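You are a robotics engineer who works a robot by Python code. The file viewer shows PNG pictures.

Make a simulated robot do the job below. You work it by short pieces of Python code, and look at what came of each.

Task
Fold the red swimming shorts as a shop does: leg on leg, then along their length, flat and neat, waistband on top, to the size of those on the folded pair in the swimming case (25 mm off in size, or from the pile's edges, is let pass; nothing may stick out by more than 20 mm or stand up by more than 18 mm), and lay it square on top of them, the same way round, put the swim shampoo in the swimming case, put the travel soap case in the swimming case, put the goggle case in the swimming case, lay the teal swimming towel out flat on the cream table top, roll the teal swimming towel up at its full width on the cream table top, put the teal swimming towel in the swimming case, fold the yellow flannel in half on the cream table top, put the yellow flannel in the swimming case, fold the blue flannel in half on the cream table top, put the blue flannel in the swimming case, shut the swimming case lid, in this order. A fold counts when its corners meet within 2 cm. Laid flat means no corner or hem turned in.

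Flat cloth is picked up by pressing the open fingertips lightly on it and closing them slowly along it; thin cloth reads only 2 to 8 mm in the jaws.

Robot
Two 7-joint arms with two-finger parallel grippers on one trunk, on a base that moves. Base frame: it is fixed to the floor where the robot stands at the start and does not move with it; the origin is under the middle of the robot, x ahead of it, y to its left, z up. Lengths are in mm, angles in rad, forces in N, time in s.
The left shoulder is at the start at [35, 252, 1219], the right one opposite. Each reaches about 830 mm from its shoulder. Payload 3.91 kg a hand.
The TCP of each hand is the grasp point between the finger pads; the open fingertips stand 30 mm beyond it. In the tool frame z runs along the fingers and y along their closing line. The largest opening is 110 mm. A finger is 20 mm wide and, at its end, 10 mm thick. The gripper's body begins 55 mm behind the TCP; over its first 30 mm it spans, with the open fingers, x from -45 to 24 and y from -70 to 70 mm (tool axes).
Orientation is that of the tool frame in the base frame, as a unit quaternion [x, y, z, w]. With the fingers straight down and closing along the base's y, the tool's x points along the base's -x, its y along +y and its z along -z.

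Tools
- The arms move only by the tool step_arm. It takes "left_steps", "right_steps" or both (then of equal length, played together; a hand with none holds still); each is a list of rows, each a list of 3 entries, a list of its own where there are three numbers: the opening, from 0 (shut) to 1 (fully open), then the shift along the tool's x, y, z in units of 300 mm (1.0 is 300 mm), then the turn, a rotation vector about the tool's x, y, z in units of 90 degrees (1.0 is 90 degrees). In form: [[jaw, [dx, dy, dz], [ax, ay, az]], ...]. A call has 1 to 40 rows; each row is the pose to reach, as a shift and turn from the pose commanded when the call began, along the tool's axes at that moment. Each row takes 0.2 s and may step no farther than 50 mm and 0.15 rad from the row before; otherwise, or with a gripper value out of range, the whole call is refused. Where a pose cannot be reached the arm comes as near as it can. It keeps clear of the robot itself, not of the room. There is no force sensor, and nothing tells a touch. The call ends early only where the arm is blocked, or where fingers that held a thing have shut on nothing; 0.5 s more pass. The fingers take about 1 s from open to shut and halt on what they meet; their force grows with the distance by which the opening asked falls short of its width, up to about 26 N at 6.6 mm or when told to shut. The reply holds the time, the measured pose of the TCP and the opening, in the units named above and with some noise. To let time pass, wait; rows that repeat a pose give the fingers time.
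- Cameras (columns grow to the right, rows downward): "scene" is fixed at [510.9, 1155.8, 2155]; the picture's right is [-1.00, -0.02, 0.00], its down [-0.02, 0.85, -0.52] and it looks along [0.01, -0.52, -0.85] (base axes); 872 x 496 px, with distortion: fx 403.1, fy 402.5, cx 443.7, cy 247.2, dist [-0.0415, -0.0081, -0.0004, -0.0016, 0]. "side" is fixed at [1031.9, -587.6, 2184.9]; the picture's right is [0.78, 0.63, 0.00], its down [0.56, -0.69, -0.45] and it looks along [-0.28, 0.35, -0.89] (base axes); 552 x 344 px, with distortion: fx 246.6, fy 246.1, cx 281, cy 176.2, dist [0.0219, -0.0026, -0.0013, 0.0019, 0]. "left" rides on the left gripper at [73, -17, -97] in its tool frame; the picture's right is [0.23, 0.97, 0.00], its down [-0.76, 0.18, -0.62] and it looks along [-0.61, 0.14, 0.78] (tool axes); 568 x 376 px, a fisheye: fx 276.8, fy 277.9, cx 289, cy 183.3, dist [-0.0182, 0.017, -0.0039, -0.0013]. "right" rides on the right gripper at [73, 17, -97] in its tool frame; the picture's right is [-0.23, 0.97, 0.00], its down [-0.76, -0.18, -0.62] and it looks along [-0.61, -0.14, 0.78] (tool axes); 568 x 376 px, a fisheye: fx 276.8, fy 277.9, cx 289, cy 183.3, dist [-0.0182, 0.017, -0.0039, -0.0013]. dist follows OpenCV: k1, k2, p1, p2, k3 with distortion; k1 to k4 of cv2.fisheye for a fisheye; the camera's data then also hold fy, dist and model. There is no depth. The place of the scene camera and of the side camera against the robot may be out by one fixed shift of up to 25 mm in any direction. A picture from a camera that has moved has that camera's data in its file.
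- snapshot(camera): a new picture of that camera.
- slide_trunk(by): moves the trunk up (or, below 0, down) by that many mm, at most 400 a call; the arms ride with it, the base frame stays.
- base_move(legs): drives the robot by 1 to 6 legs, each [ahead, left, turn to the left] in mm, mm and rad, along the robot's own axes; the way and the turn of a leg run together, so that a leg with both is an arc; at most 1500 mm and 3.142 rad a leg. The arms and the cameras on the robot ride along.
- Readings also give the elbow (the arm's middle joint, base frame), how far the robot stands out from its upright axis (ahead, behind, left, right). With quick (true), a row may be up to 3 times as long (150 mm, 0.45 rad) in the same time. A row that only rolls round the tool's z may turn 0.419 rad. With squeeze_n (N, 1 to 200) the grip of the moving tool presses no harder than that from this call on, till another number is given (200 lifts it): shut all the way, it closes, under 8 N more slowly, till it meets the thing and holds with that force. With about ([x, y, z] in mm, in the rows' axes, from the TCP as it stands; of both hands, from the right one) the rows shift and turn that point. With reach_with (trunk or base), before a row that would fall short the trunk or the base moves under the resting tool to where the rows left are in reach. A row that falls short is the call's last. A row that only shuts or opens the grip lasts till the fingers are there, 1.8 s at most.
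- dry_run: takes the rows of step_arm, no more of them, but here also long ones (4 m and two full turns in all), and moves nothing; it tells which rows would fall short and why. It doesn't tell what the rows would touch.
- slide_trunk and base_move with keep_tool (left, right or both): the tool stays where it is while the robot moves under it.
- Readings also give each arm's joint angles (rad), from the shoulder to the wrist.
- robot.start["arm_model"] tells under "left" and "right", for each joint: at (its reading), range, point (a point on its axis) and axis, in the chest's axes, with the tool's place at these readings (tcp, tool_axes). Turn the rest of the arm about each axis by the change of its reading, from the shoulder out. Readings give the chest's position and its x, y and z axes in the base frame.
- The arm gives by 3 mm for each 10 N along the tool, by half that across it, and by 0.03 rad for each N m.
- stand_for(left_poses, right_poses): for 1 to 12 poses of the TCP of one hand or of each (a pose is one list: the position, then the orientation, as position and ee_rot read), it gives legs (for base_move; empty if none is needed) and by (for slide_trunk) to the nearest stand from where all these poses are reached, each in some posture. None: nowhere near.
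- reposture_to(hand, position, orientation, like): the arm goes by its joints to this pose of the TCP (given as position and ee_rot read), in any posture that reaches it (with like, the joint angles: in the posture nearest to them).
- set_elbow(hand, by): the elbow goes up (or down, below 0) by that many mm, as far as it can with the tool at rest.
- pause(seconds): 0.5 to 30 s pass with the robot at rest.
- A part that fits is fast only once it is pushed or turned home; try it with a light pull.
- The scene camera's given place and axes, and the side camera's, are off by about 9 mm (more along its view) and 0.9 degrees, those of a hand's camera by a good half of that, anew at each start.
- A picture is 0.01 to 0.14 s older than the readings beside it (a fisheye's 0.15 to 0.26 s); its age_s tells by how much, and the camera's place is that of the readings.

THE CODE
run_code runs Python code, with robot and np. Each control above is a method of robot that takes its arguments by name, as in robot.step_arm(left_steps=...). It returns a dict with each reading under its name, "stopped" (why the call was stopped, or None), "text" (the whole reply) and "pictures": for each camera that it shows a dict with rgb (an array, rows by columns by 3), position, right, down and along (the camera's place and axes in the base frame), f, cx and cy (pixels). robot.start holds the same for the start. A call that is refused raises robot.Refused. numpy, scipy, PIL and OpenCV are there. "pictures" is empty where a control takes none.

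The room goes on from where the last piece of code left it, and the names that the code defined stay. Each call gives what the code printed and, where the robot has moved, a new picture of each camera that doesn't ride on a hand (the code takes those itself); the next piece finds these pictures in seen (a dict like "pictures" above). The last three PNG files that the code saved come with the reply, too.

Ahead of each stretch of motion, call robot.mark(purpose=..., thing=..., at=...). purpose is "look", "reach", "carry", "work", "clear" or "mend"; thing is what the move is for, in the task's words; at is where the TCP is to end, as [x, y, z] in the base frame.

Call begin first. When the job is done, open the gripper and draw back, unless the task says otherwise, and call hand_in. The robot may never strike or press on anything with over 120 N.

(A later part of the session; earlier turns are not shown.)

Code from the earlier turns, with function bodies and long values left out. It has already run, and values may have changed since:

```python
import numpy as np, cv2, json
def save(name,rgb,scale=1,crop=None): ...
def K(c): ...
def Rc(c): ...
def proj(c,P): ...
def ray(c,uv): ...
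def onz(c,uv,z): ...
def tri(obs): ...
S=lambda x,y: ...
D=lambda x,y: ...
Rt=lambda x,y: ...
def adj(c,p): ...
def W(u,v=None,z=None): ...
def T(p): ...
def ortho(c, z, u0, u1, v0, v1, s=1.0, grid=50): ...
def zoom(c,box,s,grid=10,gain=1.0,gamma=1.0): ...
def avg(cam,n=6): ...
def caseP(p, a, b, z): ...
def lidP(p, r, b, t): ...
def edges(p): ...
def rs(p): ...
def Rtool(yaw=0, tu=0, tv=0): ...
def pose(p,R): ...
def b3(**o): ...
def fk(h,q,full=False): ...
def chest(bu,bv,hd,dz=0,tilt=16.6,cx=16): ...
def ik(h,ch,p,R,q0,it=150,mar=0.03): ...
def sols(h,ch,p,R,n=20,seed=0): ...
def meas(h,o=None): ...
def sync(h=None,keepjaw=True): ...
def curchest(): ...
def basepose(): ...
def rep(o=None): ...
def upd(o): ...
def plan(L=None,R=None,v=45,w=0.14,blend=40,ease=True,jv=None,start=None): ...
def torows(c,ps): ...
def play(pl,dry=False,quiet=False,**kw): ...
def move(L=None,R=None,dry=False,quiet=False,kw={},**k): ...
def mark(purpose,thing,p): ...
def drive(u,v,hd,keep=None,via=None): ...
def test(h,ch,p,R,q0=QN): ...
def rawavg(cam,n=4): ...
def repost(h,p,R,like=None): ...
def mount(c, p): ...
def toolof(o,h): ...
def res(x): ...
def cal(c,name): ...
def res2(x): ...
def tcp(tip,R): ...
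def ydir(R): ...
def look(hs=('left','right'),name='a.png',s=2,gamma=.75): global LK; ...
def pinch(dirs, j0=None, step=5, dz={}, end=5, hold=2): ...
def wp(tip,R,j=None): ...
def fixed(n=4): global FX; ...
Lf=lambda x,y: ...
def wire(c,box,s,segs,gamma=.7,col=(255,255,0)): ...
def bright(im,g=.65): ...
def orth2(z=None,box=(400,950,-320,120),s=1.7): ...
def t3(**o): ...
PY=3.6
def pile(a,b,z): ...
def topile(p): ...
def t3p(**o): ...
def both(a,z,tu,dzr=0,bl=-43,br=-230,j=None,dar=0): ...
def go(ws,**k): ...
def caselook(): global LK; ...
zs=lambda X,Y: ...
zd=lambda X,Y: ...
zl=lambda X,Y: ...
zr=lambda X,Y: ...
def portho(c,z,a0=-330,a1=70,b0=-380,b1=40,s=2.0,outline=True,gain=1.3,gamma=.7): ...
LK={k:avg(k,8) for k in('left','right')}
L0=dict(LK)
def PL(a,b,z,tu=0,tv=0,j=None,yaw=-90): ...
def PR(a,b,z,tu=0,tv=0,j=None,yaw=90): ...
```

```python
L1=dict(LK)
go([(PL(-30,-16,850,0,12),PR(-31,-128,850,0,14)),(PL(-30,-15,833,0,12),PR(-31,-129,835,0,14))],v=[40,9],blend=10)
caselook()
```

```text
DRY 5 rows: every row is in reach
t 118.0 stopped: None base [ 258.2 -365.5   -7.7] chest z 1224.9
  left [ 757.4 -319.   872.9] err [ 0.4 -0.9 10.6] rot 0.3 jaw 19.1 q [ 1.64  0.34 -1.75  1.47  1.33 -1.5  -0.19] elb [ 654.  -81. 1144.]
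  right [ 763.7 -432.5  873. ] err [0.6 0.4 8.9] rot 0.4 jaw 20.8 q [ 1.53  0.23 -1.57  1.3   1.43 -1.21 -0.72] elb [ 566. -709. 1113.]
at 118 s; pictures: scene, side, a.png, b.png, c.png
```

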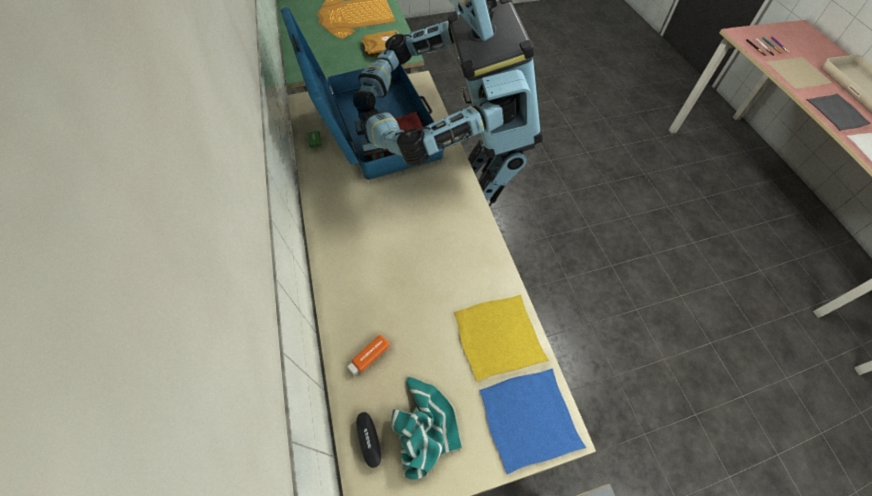

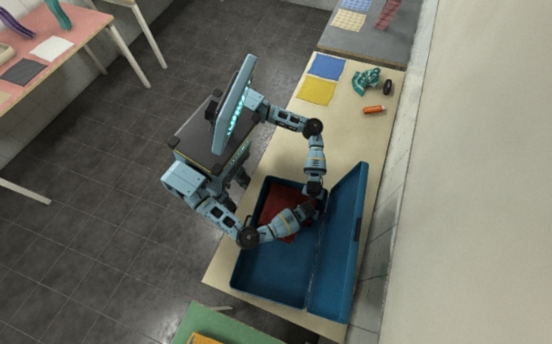

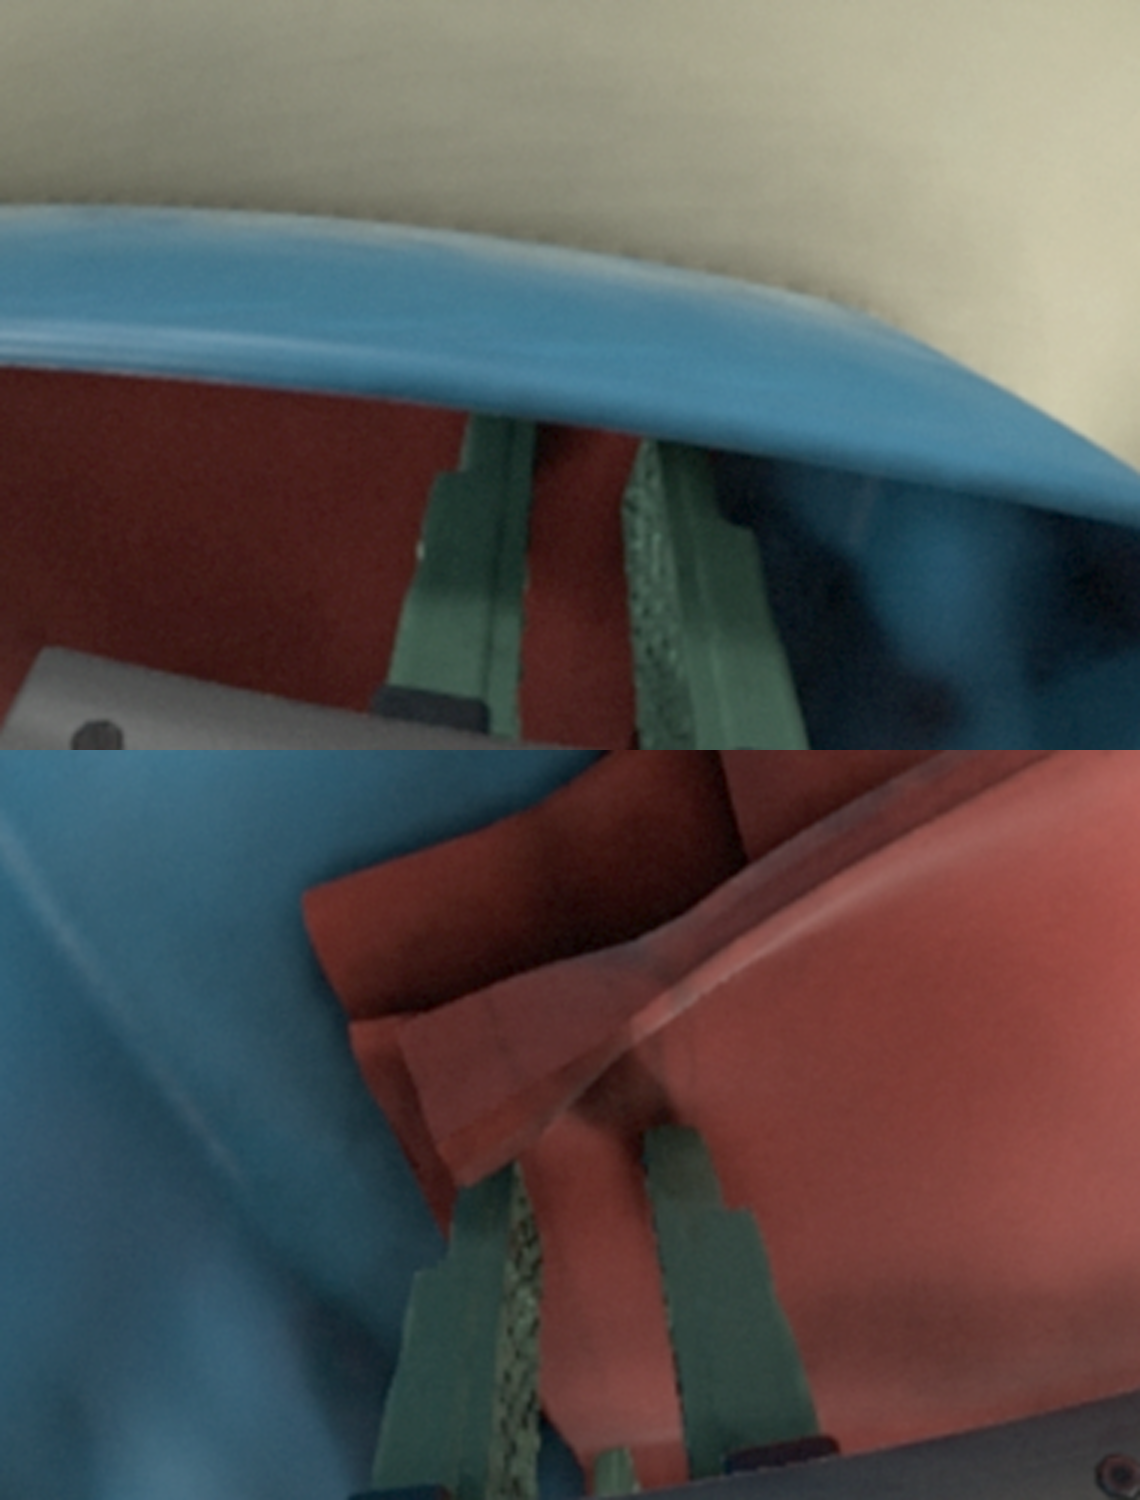

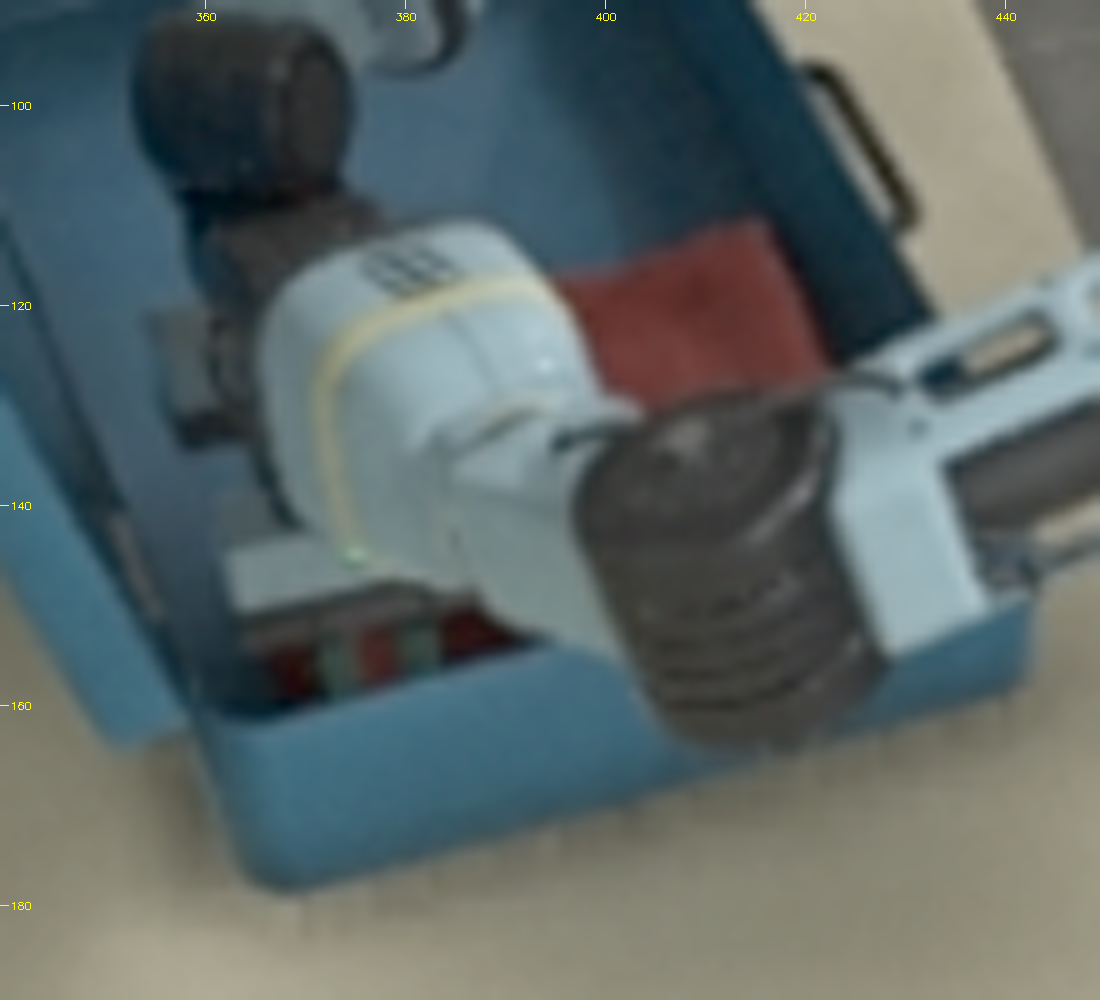

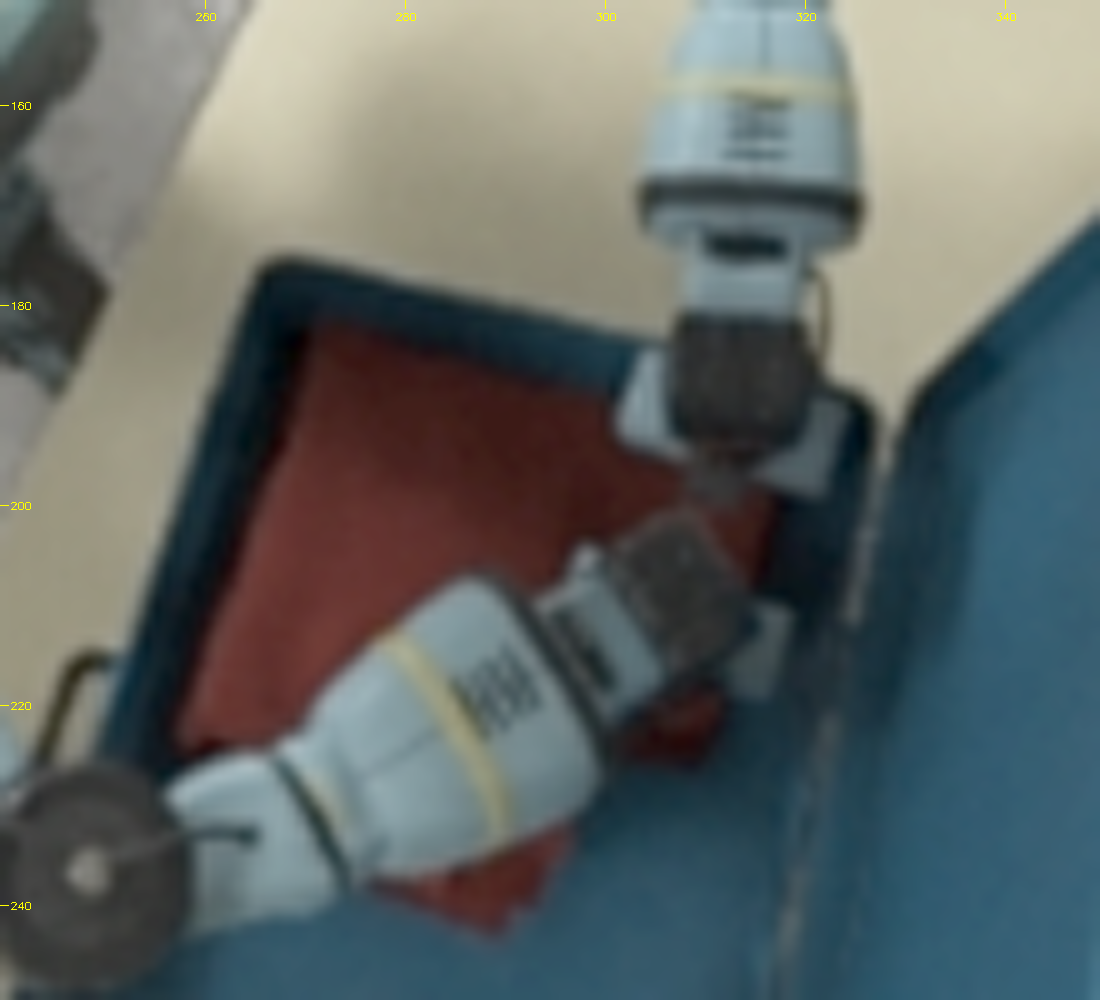

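```python
mark('work','red swimming shorts',pile(-31,-172,872))
go([(PL(-30,-15,838,0,12),PR(-31,-129,847.5,0,14)),(PL(-30,-15,838,0,12),PR(-32,-172,846.5,0,12)),(PL(-30,-15,838,0,12),PR(-32,-174,838,0,10))],v=[14,12,9],blend=3)
caselook()
```

```text
DRY 7 rows: every row is in reach
t 120.3 stopped: None base [ 258.2 -365.5   -7.7] chest z 1224.2
  left [ 757.8 -320.2  873.6] err [ 0.8 -2.1  6.3] rot 0.2 jaw 19.0 q [ 1.64  0.34 -1.75  1.48  1.33 -1.51 -0.19] elb [ 654.  -81. 1144.]
  right [ 764.5 -474.1  871.7] err [-0.5  1.7  4.2] rot 0.3 jaw 20.9 q [ 1.56  0.3  -1.6   1.33  1.43 -1.25 -0.74] elb [ 562. -732. 1121.]
at 120 s; pictures: scene, side, a.png, b.png, c.png
```

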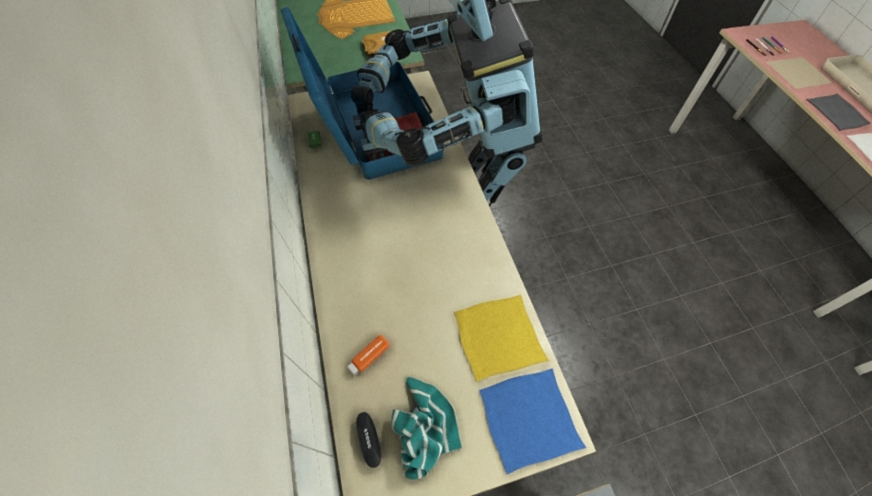

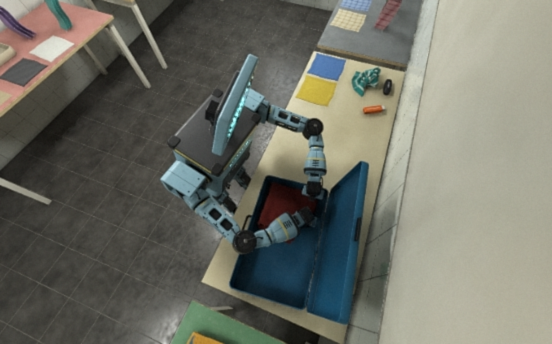

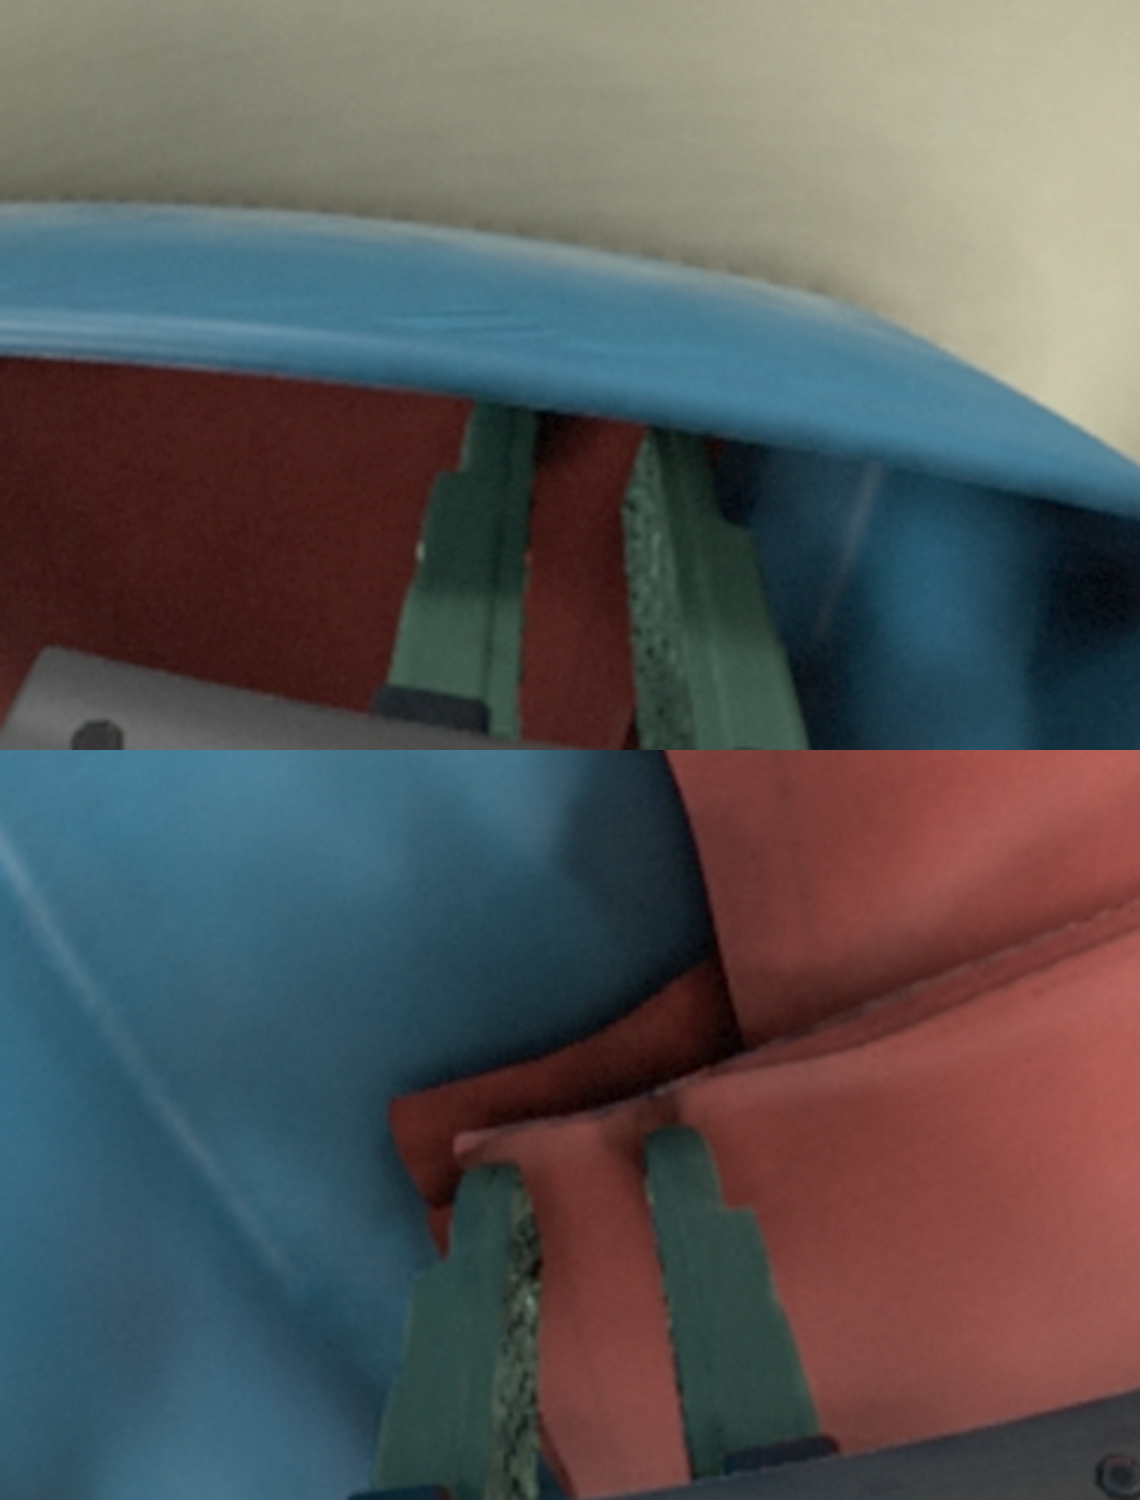

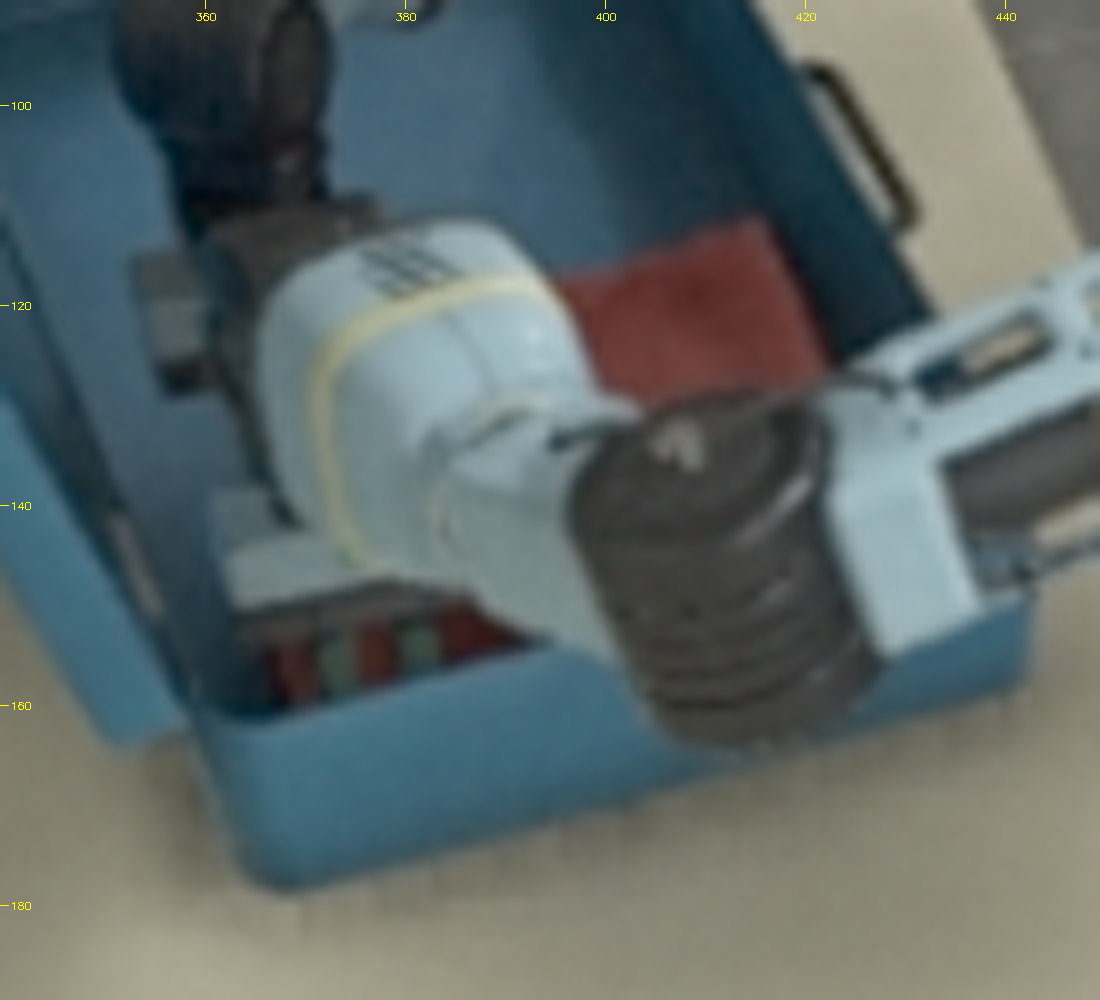

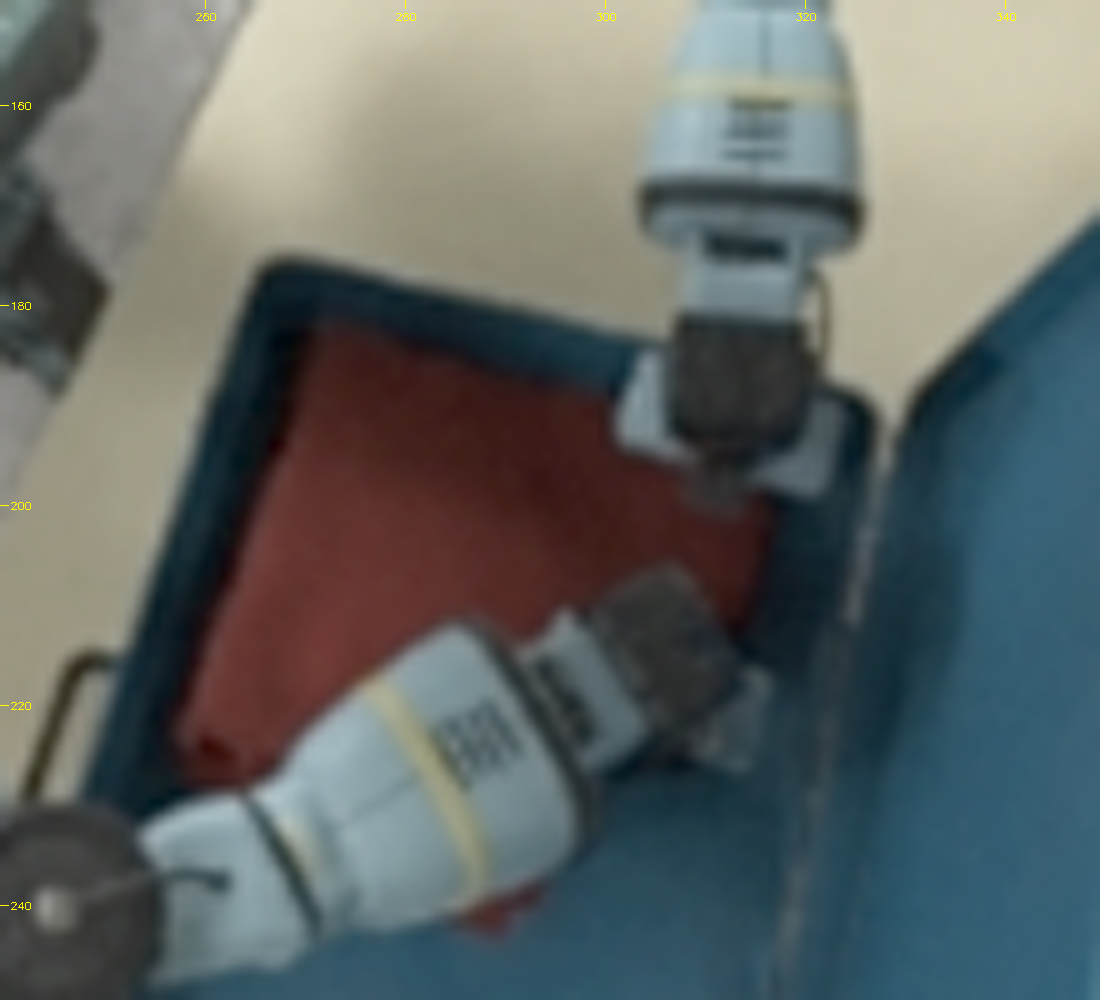

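```python
go([(PL(-30,-15,838,0,12),PR(-32,-174,845,0,10)),(PL(-30,-15,838,0,12),PR(-32,-186,843.5,0,8)),(PL(-30,-15,838,0,12),PR(-32,-186,837,0,8)),(PL(-30,-15,838,0,12),PR(-32,-186,836,0,8)),
    (PL(-40,-22,905,0,12),PR(-45,-190,905,0,10))],v=[9,12,9,9,35],blend=2)
def pl2(z=846):
    global LK
    LK={k:avg(k,4) for k in('left','right')};fixed(4)
    save('a.png',np.vstack([zoom(LK['left'],(0,0,568,300),2.4,grid=0,gain=1.6,gamma=.7),zoom(LK['right'],(0,0,568,300),2.4,grid=0,gain=1.3,gamma=.7)]))
    save('b.png',np.hstack([portho(FX['scene'],z),portho(FX['side'],z)]))
    save('c.png',np.hstack([portho(LK['left'],z),portho(LK['right'],z)]))
    for k in LK: print(k,topile(T(LK[k]['position'])).round(1))
pl2(838)
```

```text
DRY 6 rows: every row is in reach
t 122.6 stopped: None base [ 258.2 -365.5   -7.7] chest z 1224.3
  left [ 747.8 -326.6  934.4] err [ 0.3 -0.9  0.1] rot 0.4 jaw 19.1 q [ 1.73  0.36 -1.68  1.58  1.4  -1.62 -0.13] elb [ 660.  -75. 1172.]
  right [ 753.4 -492.   933.8] err [ 0.4  0.7 -0.7] rot 0.1 jaw 20.8 q [ 1.66  0.39 -1.57  1.5   1.49 -1.34 -0.67] elb [ 558. -762. 1153.]
left [ -61.9   24.4 1043.6]
right [ -60.9 -286.6 1014.3]
at 123 s; pictures: scene, side, a.png, b.png, c.png
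```

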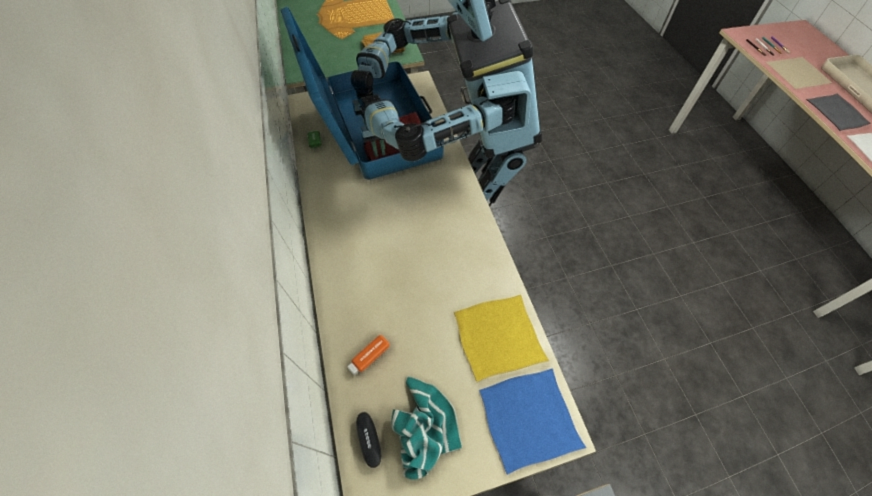

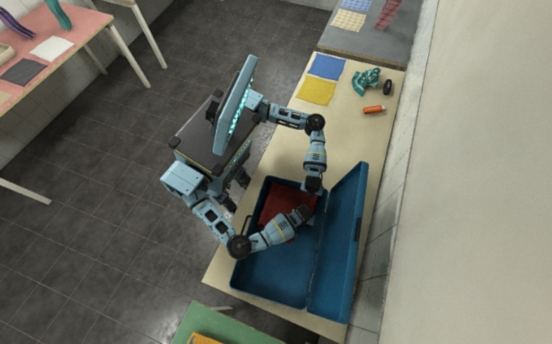

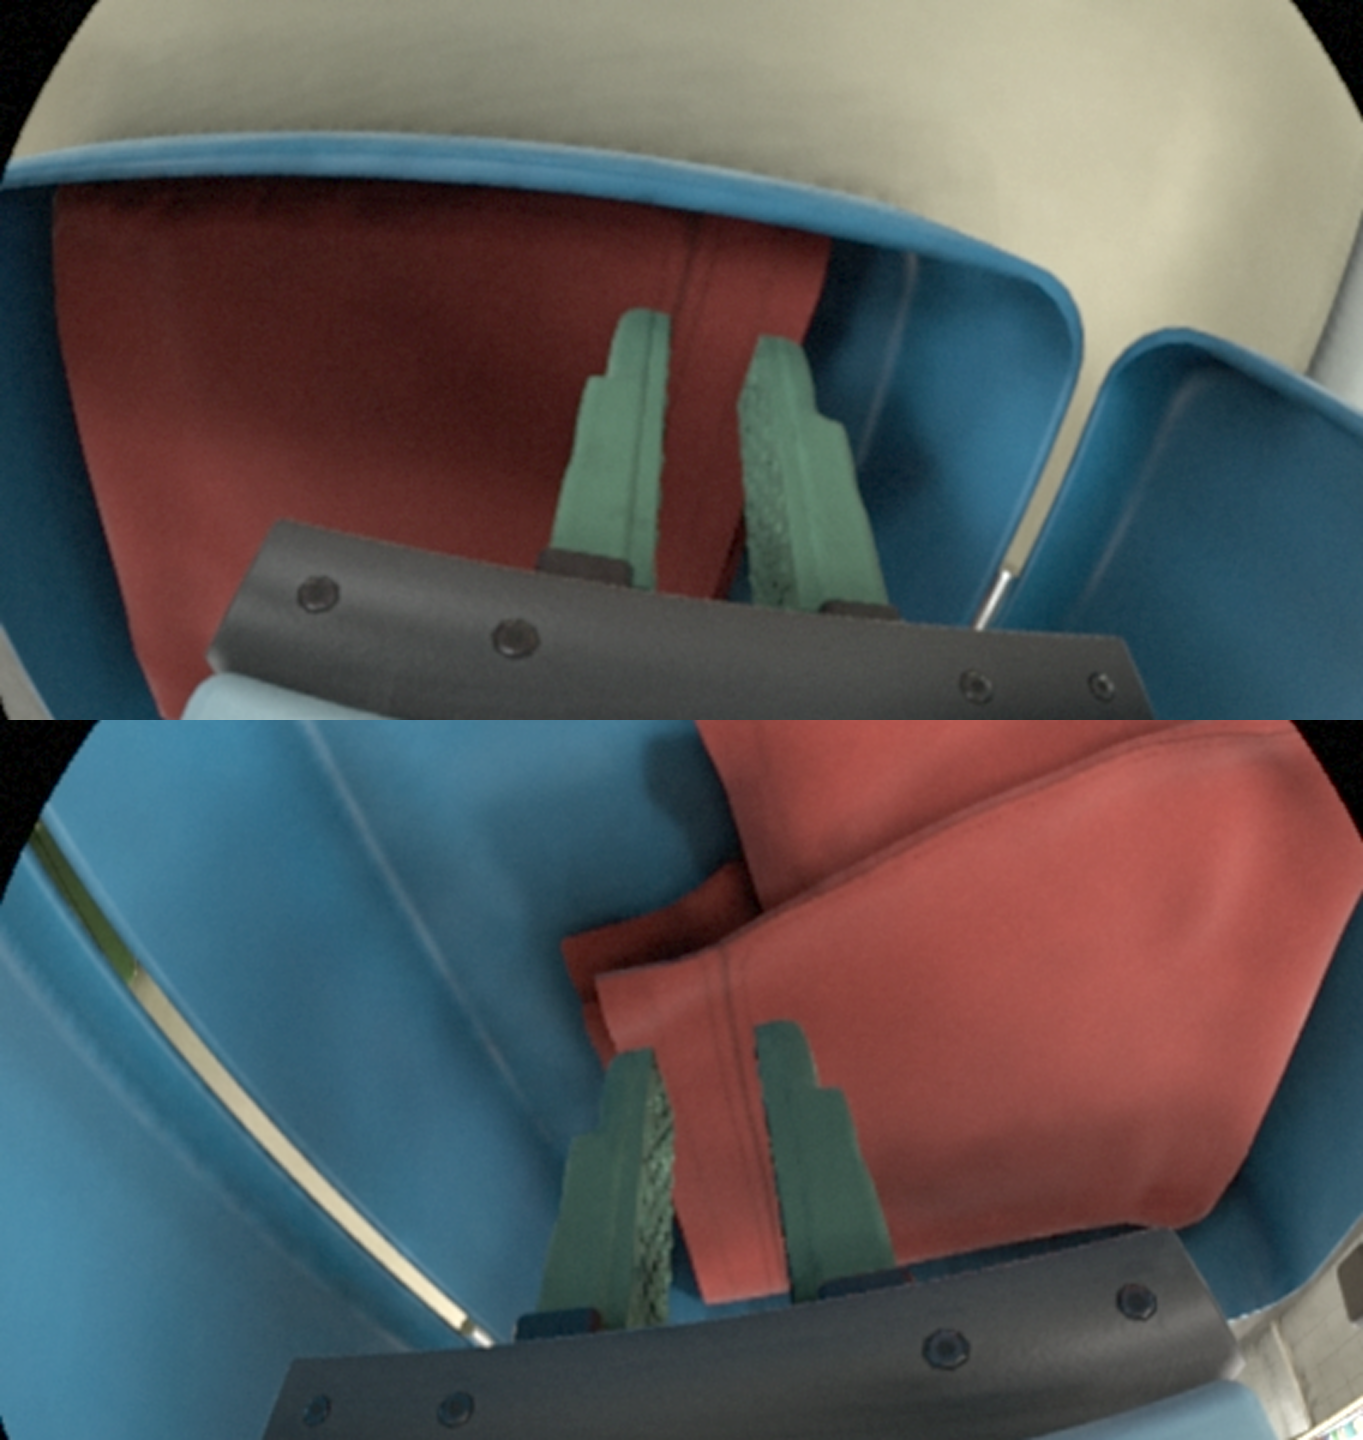

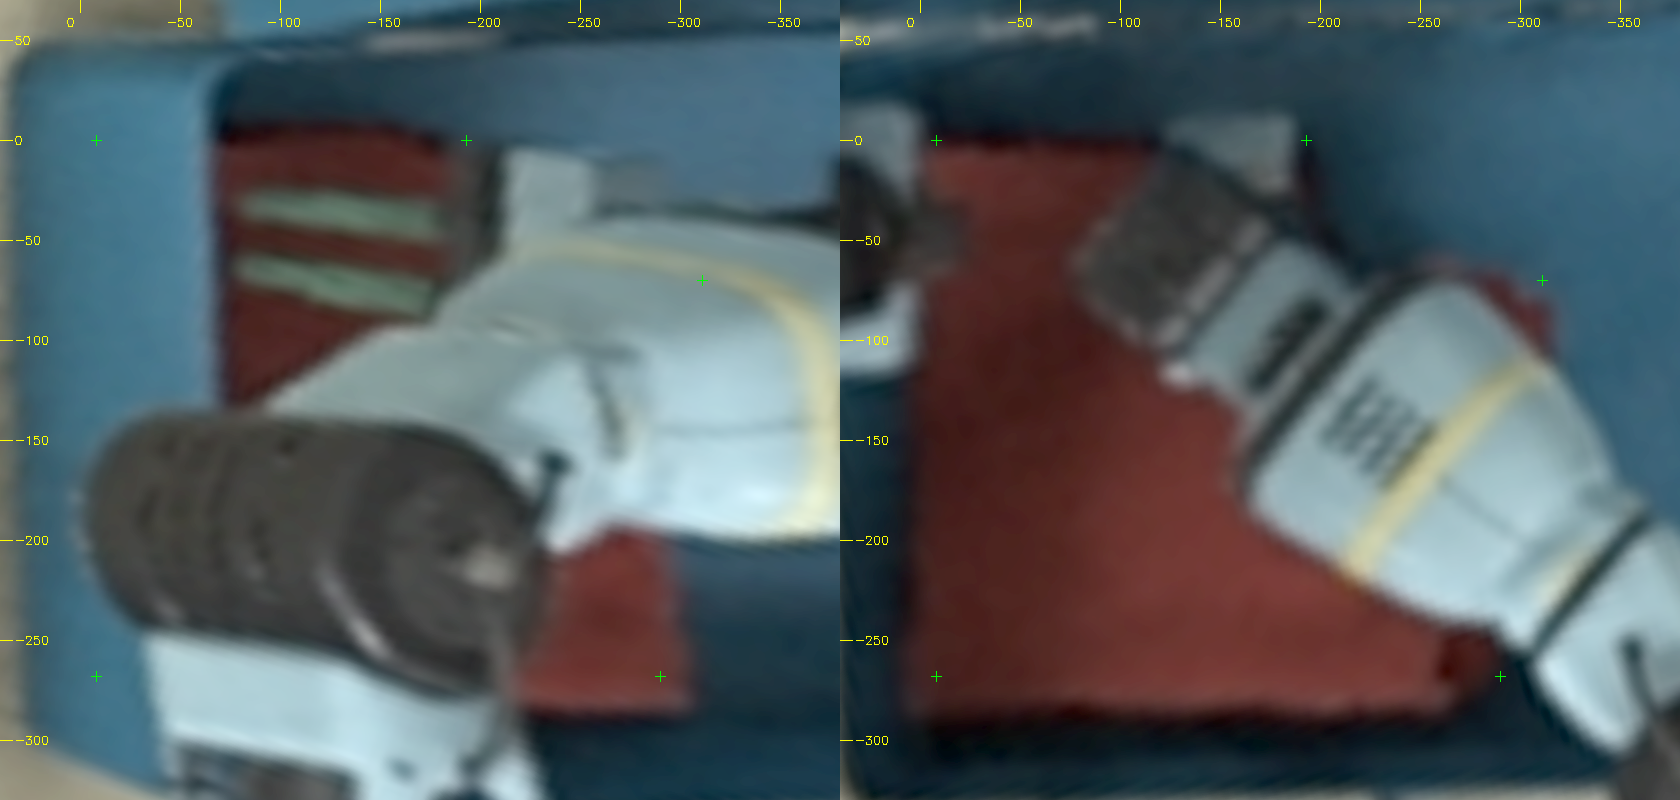

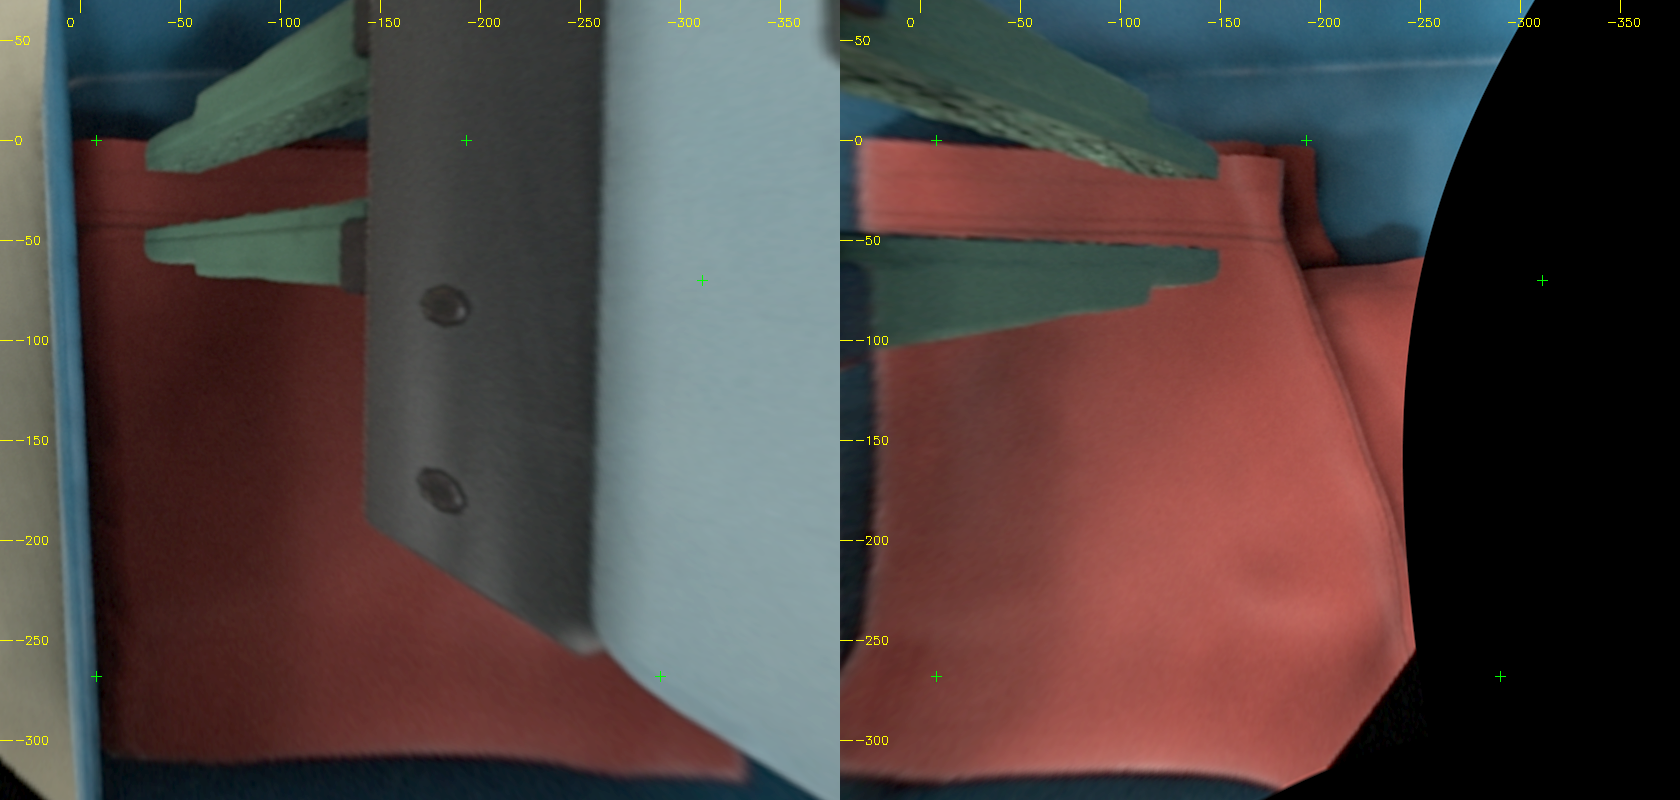

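```python
L2=dict(LK)
save('a.png',np.hstack([portho(L0['left'],920,a0=-400,a1=70,outline=False),portho(L0['right'],920,a0=-400,a1=70,outline=False)]))
save('b.png',np.hstack([portho(L2['left'],920,a0=-400,a1=70,outline=False),portho(L2['right'],920,a0=-400,a1=70,outline=False)]))
save('c.png',np.hstack([portho(FX['scene'],920,a0=-400,a1=70,outline=False),portho(FX['side'],920,a0=-400,a1=70,outline=False)]))
```

```text
at 123 s; pictures: a.png, b.png, c.png
```

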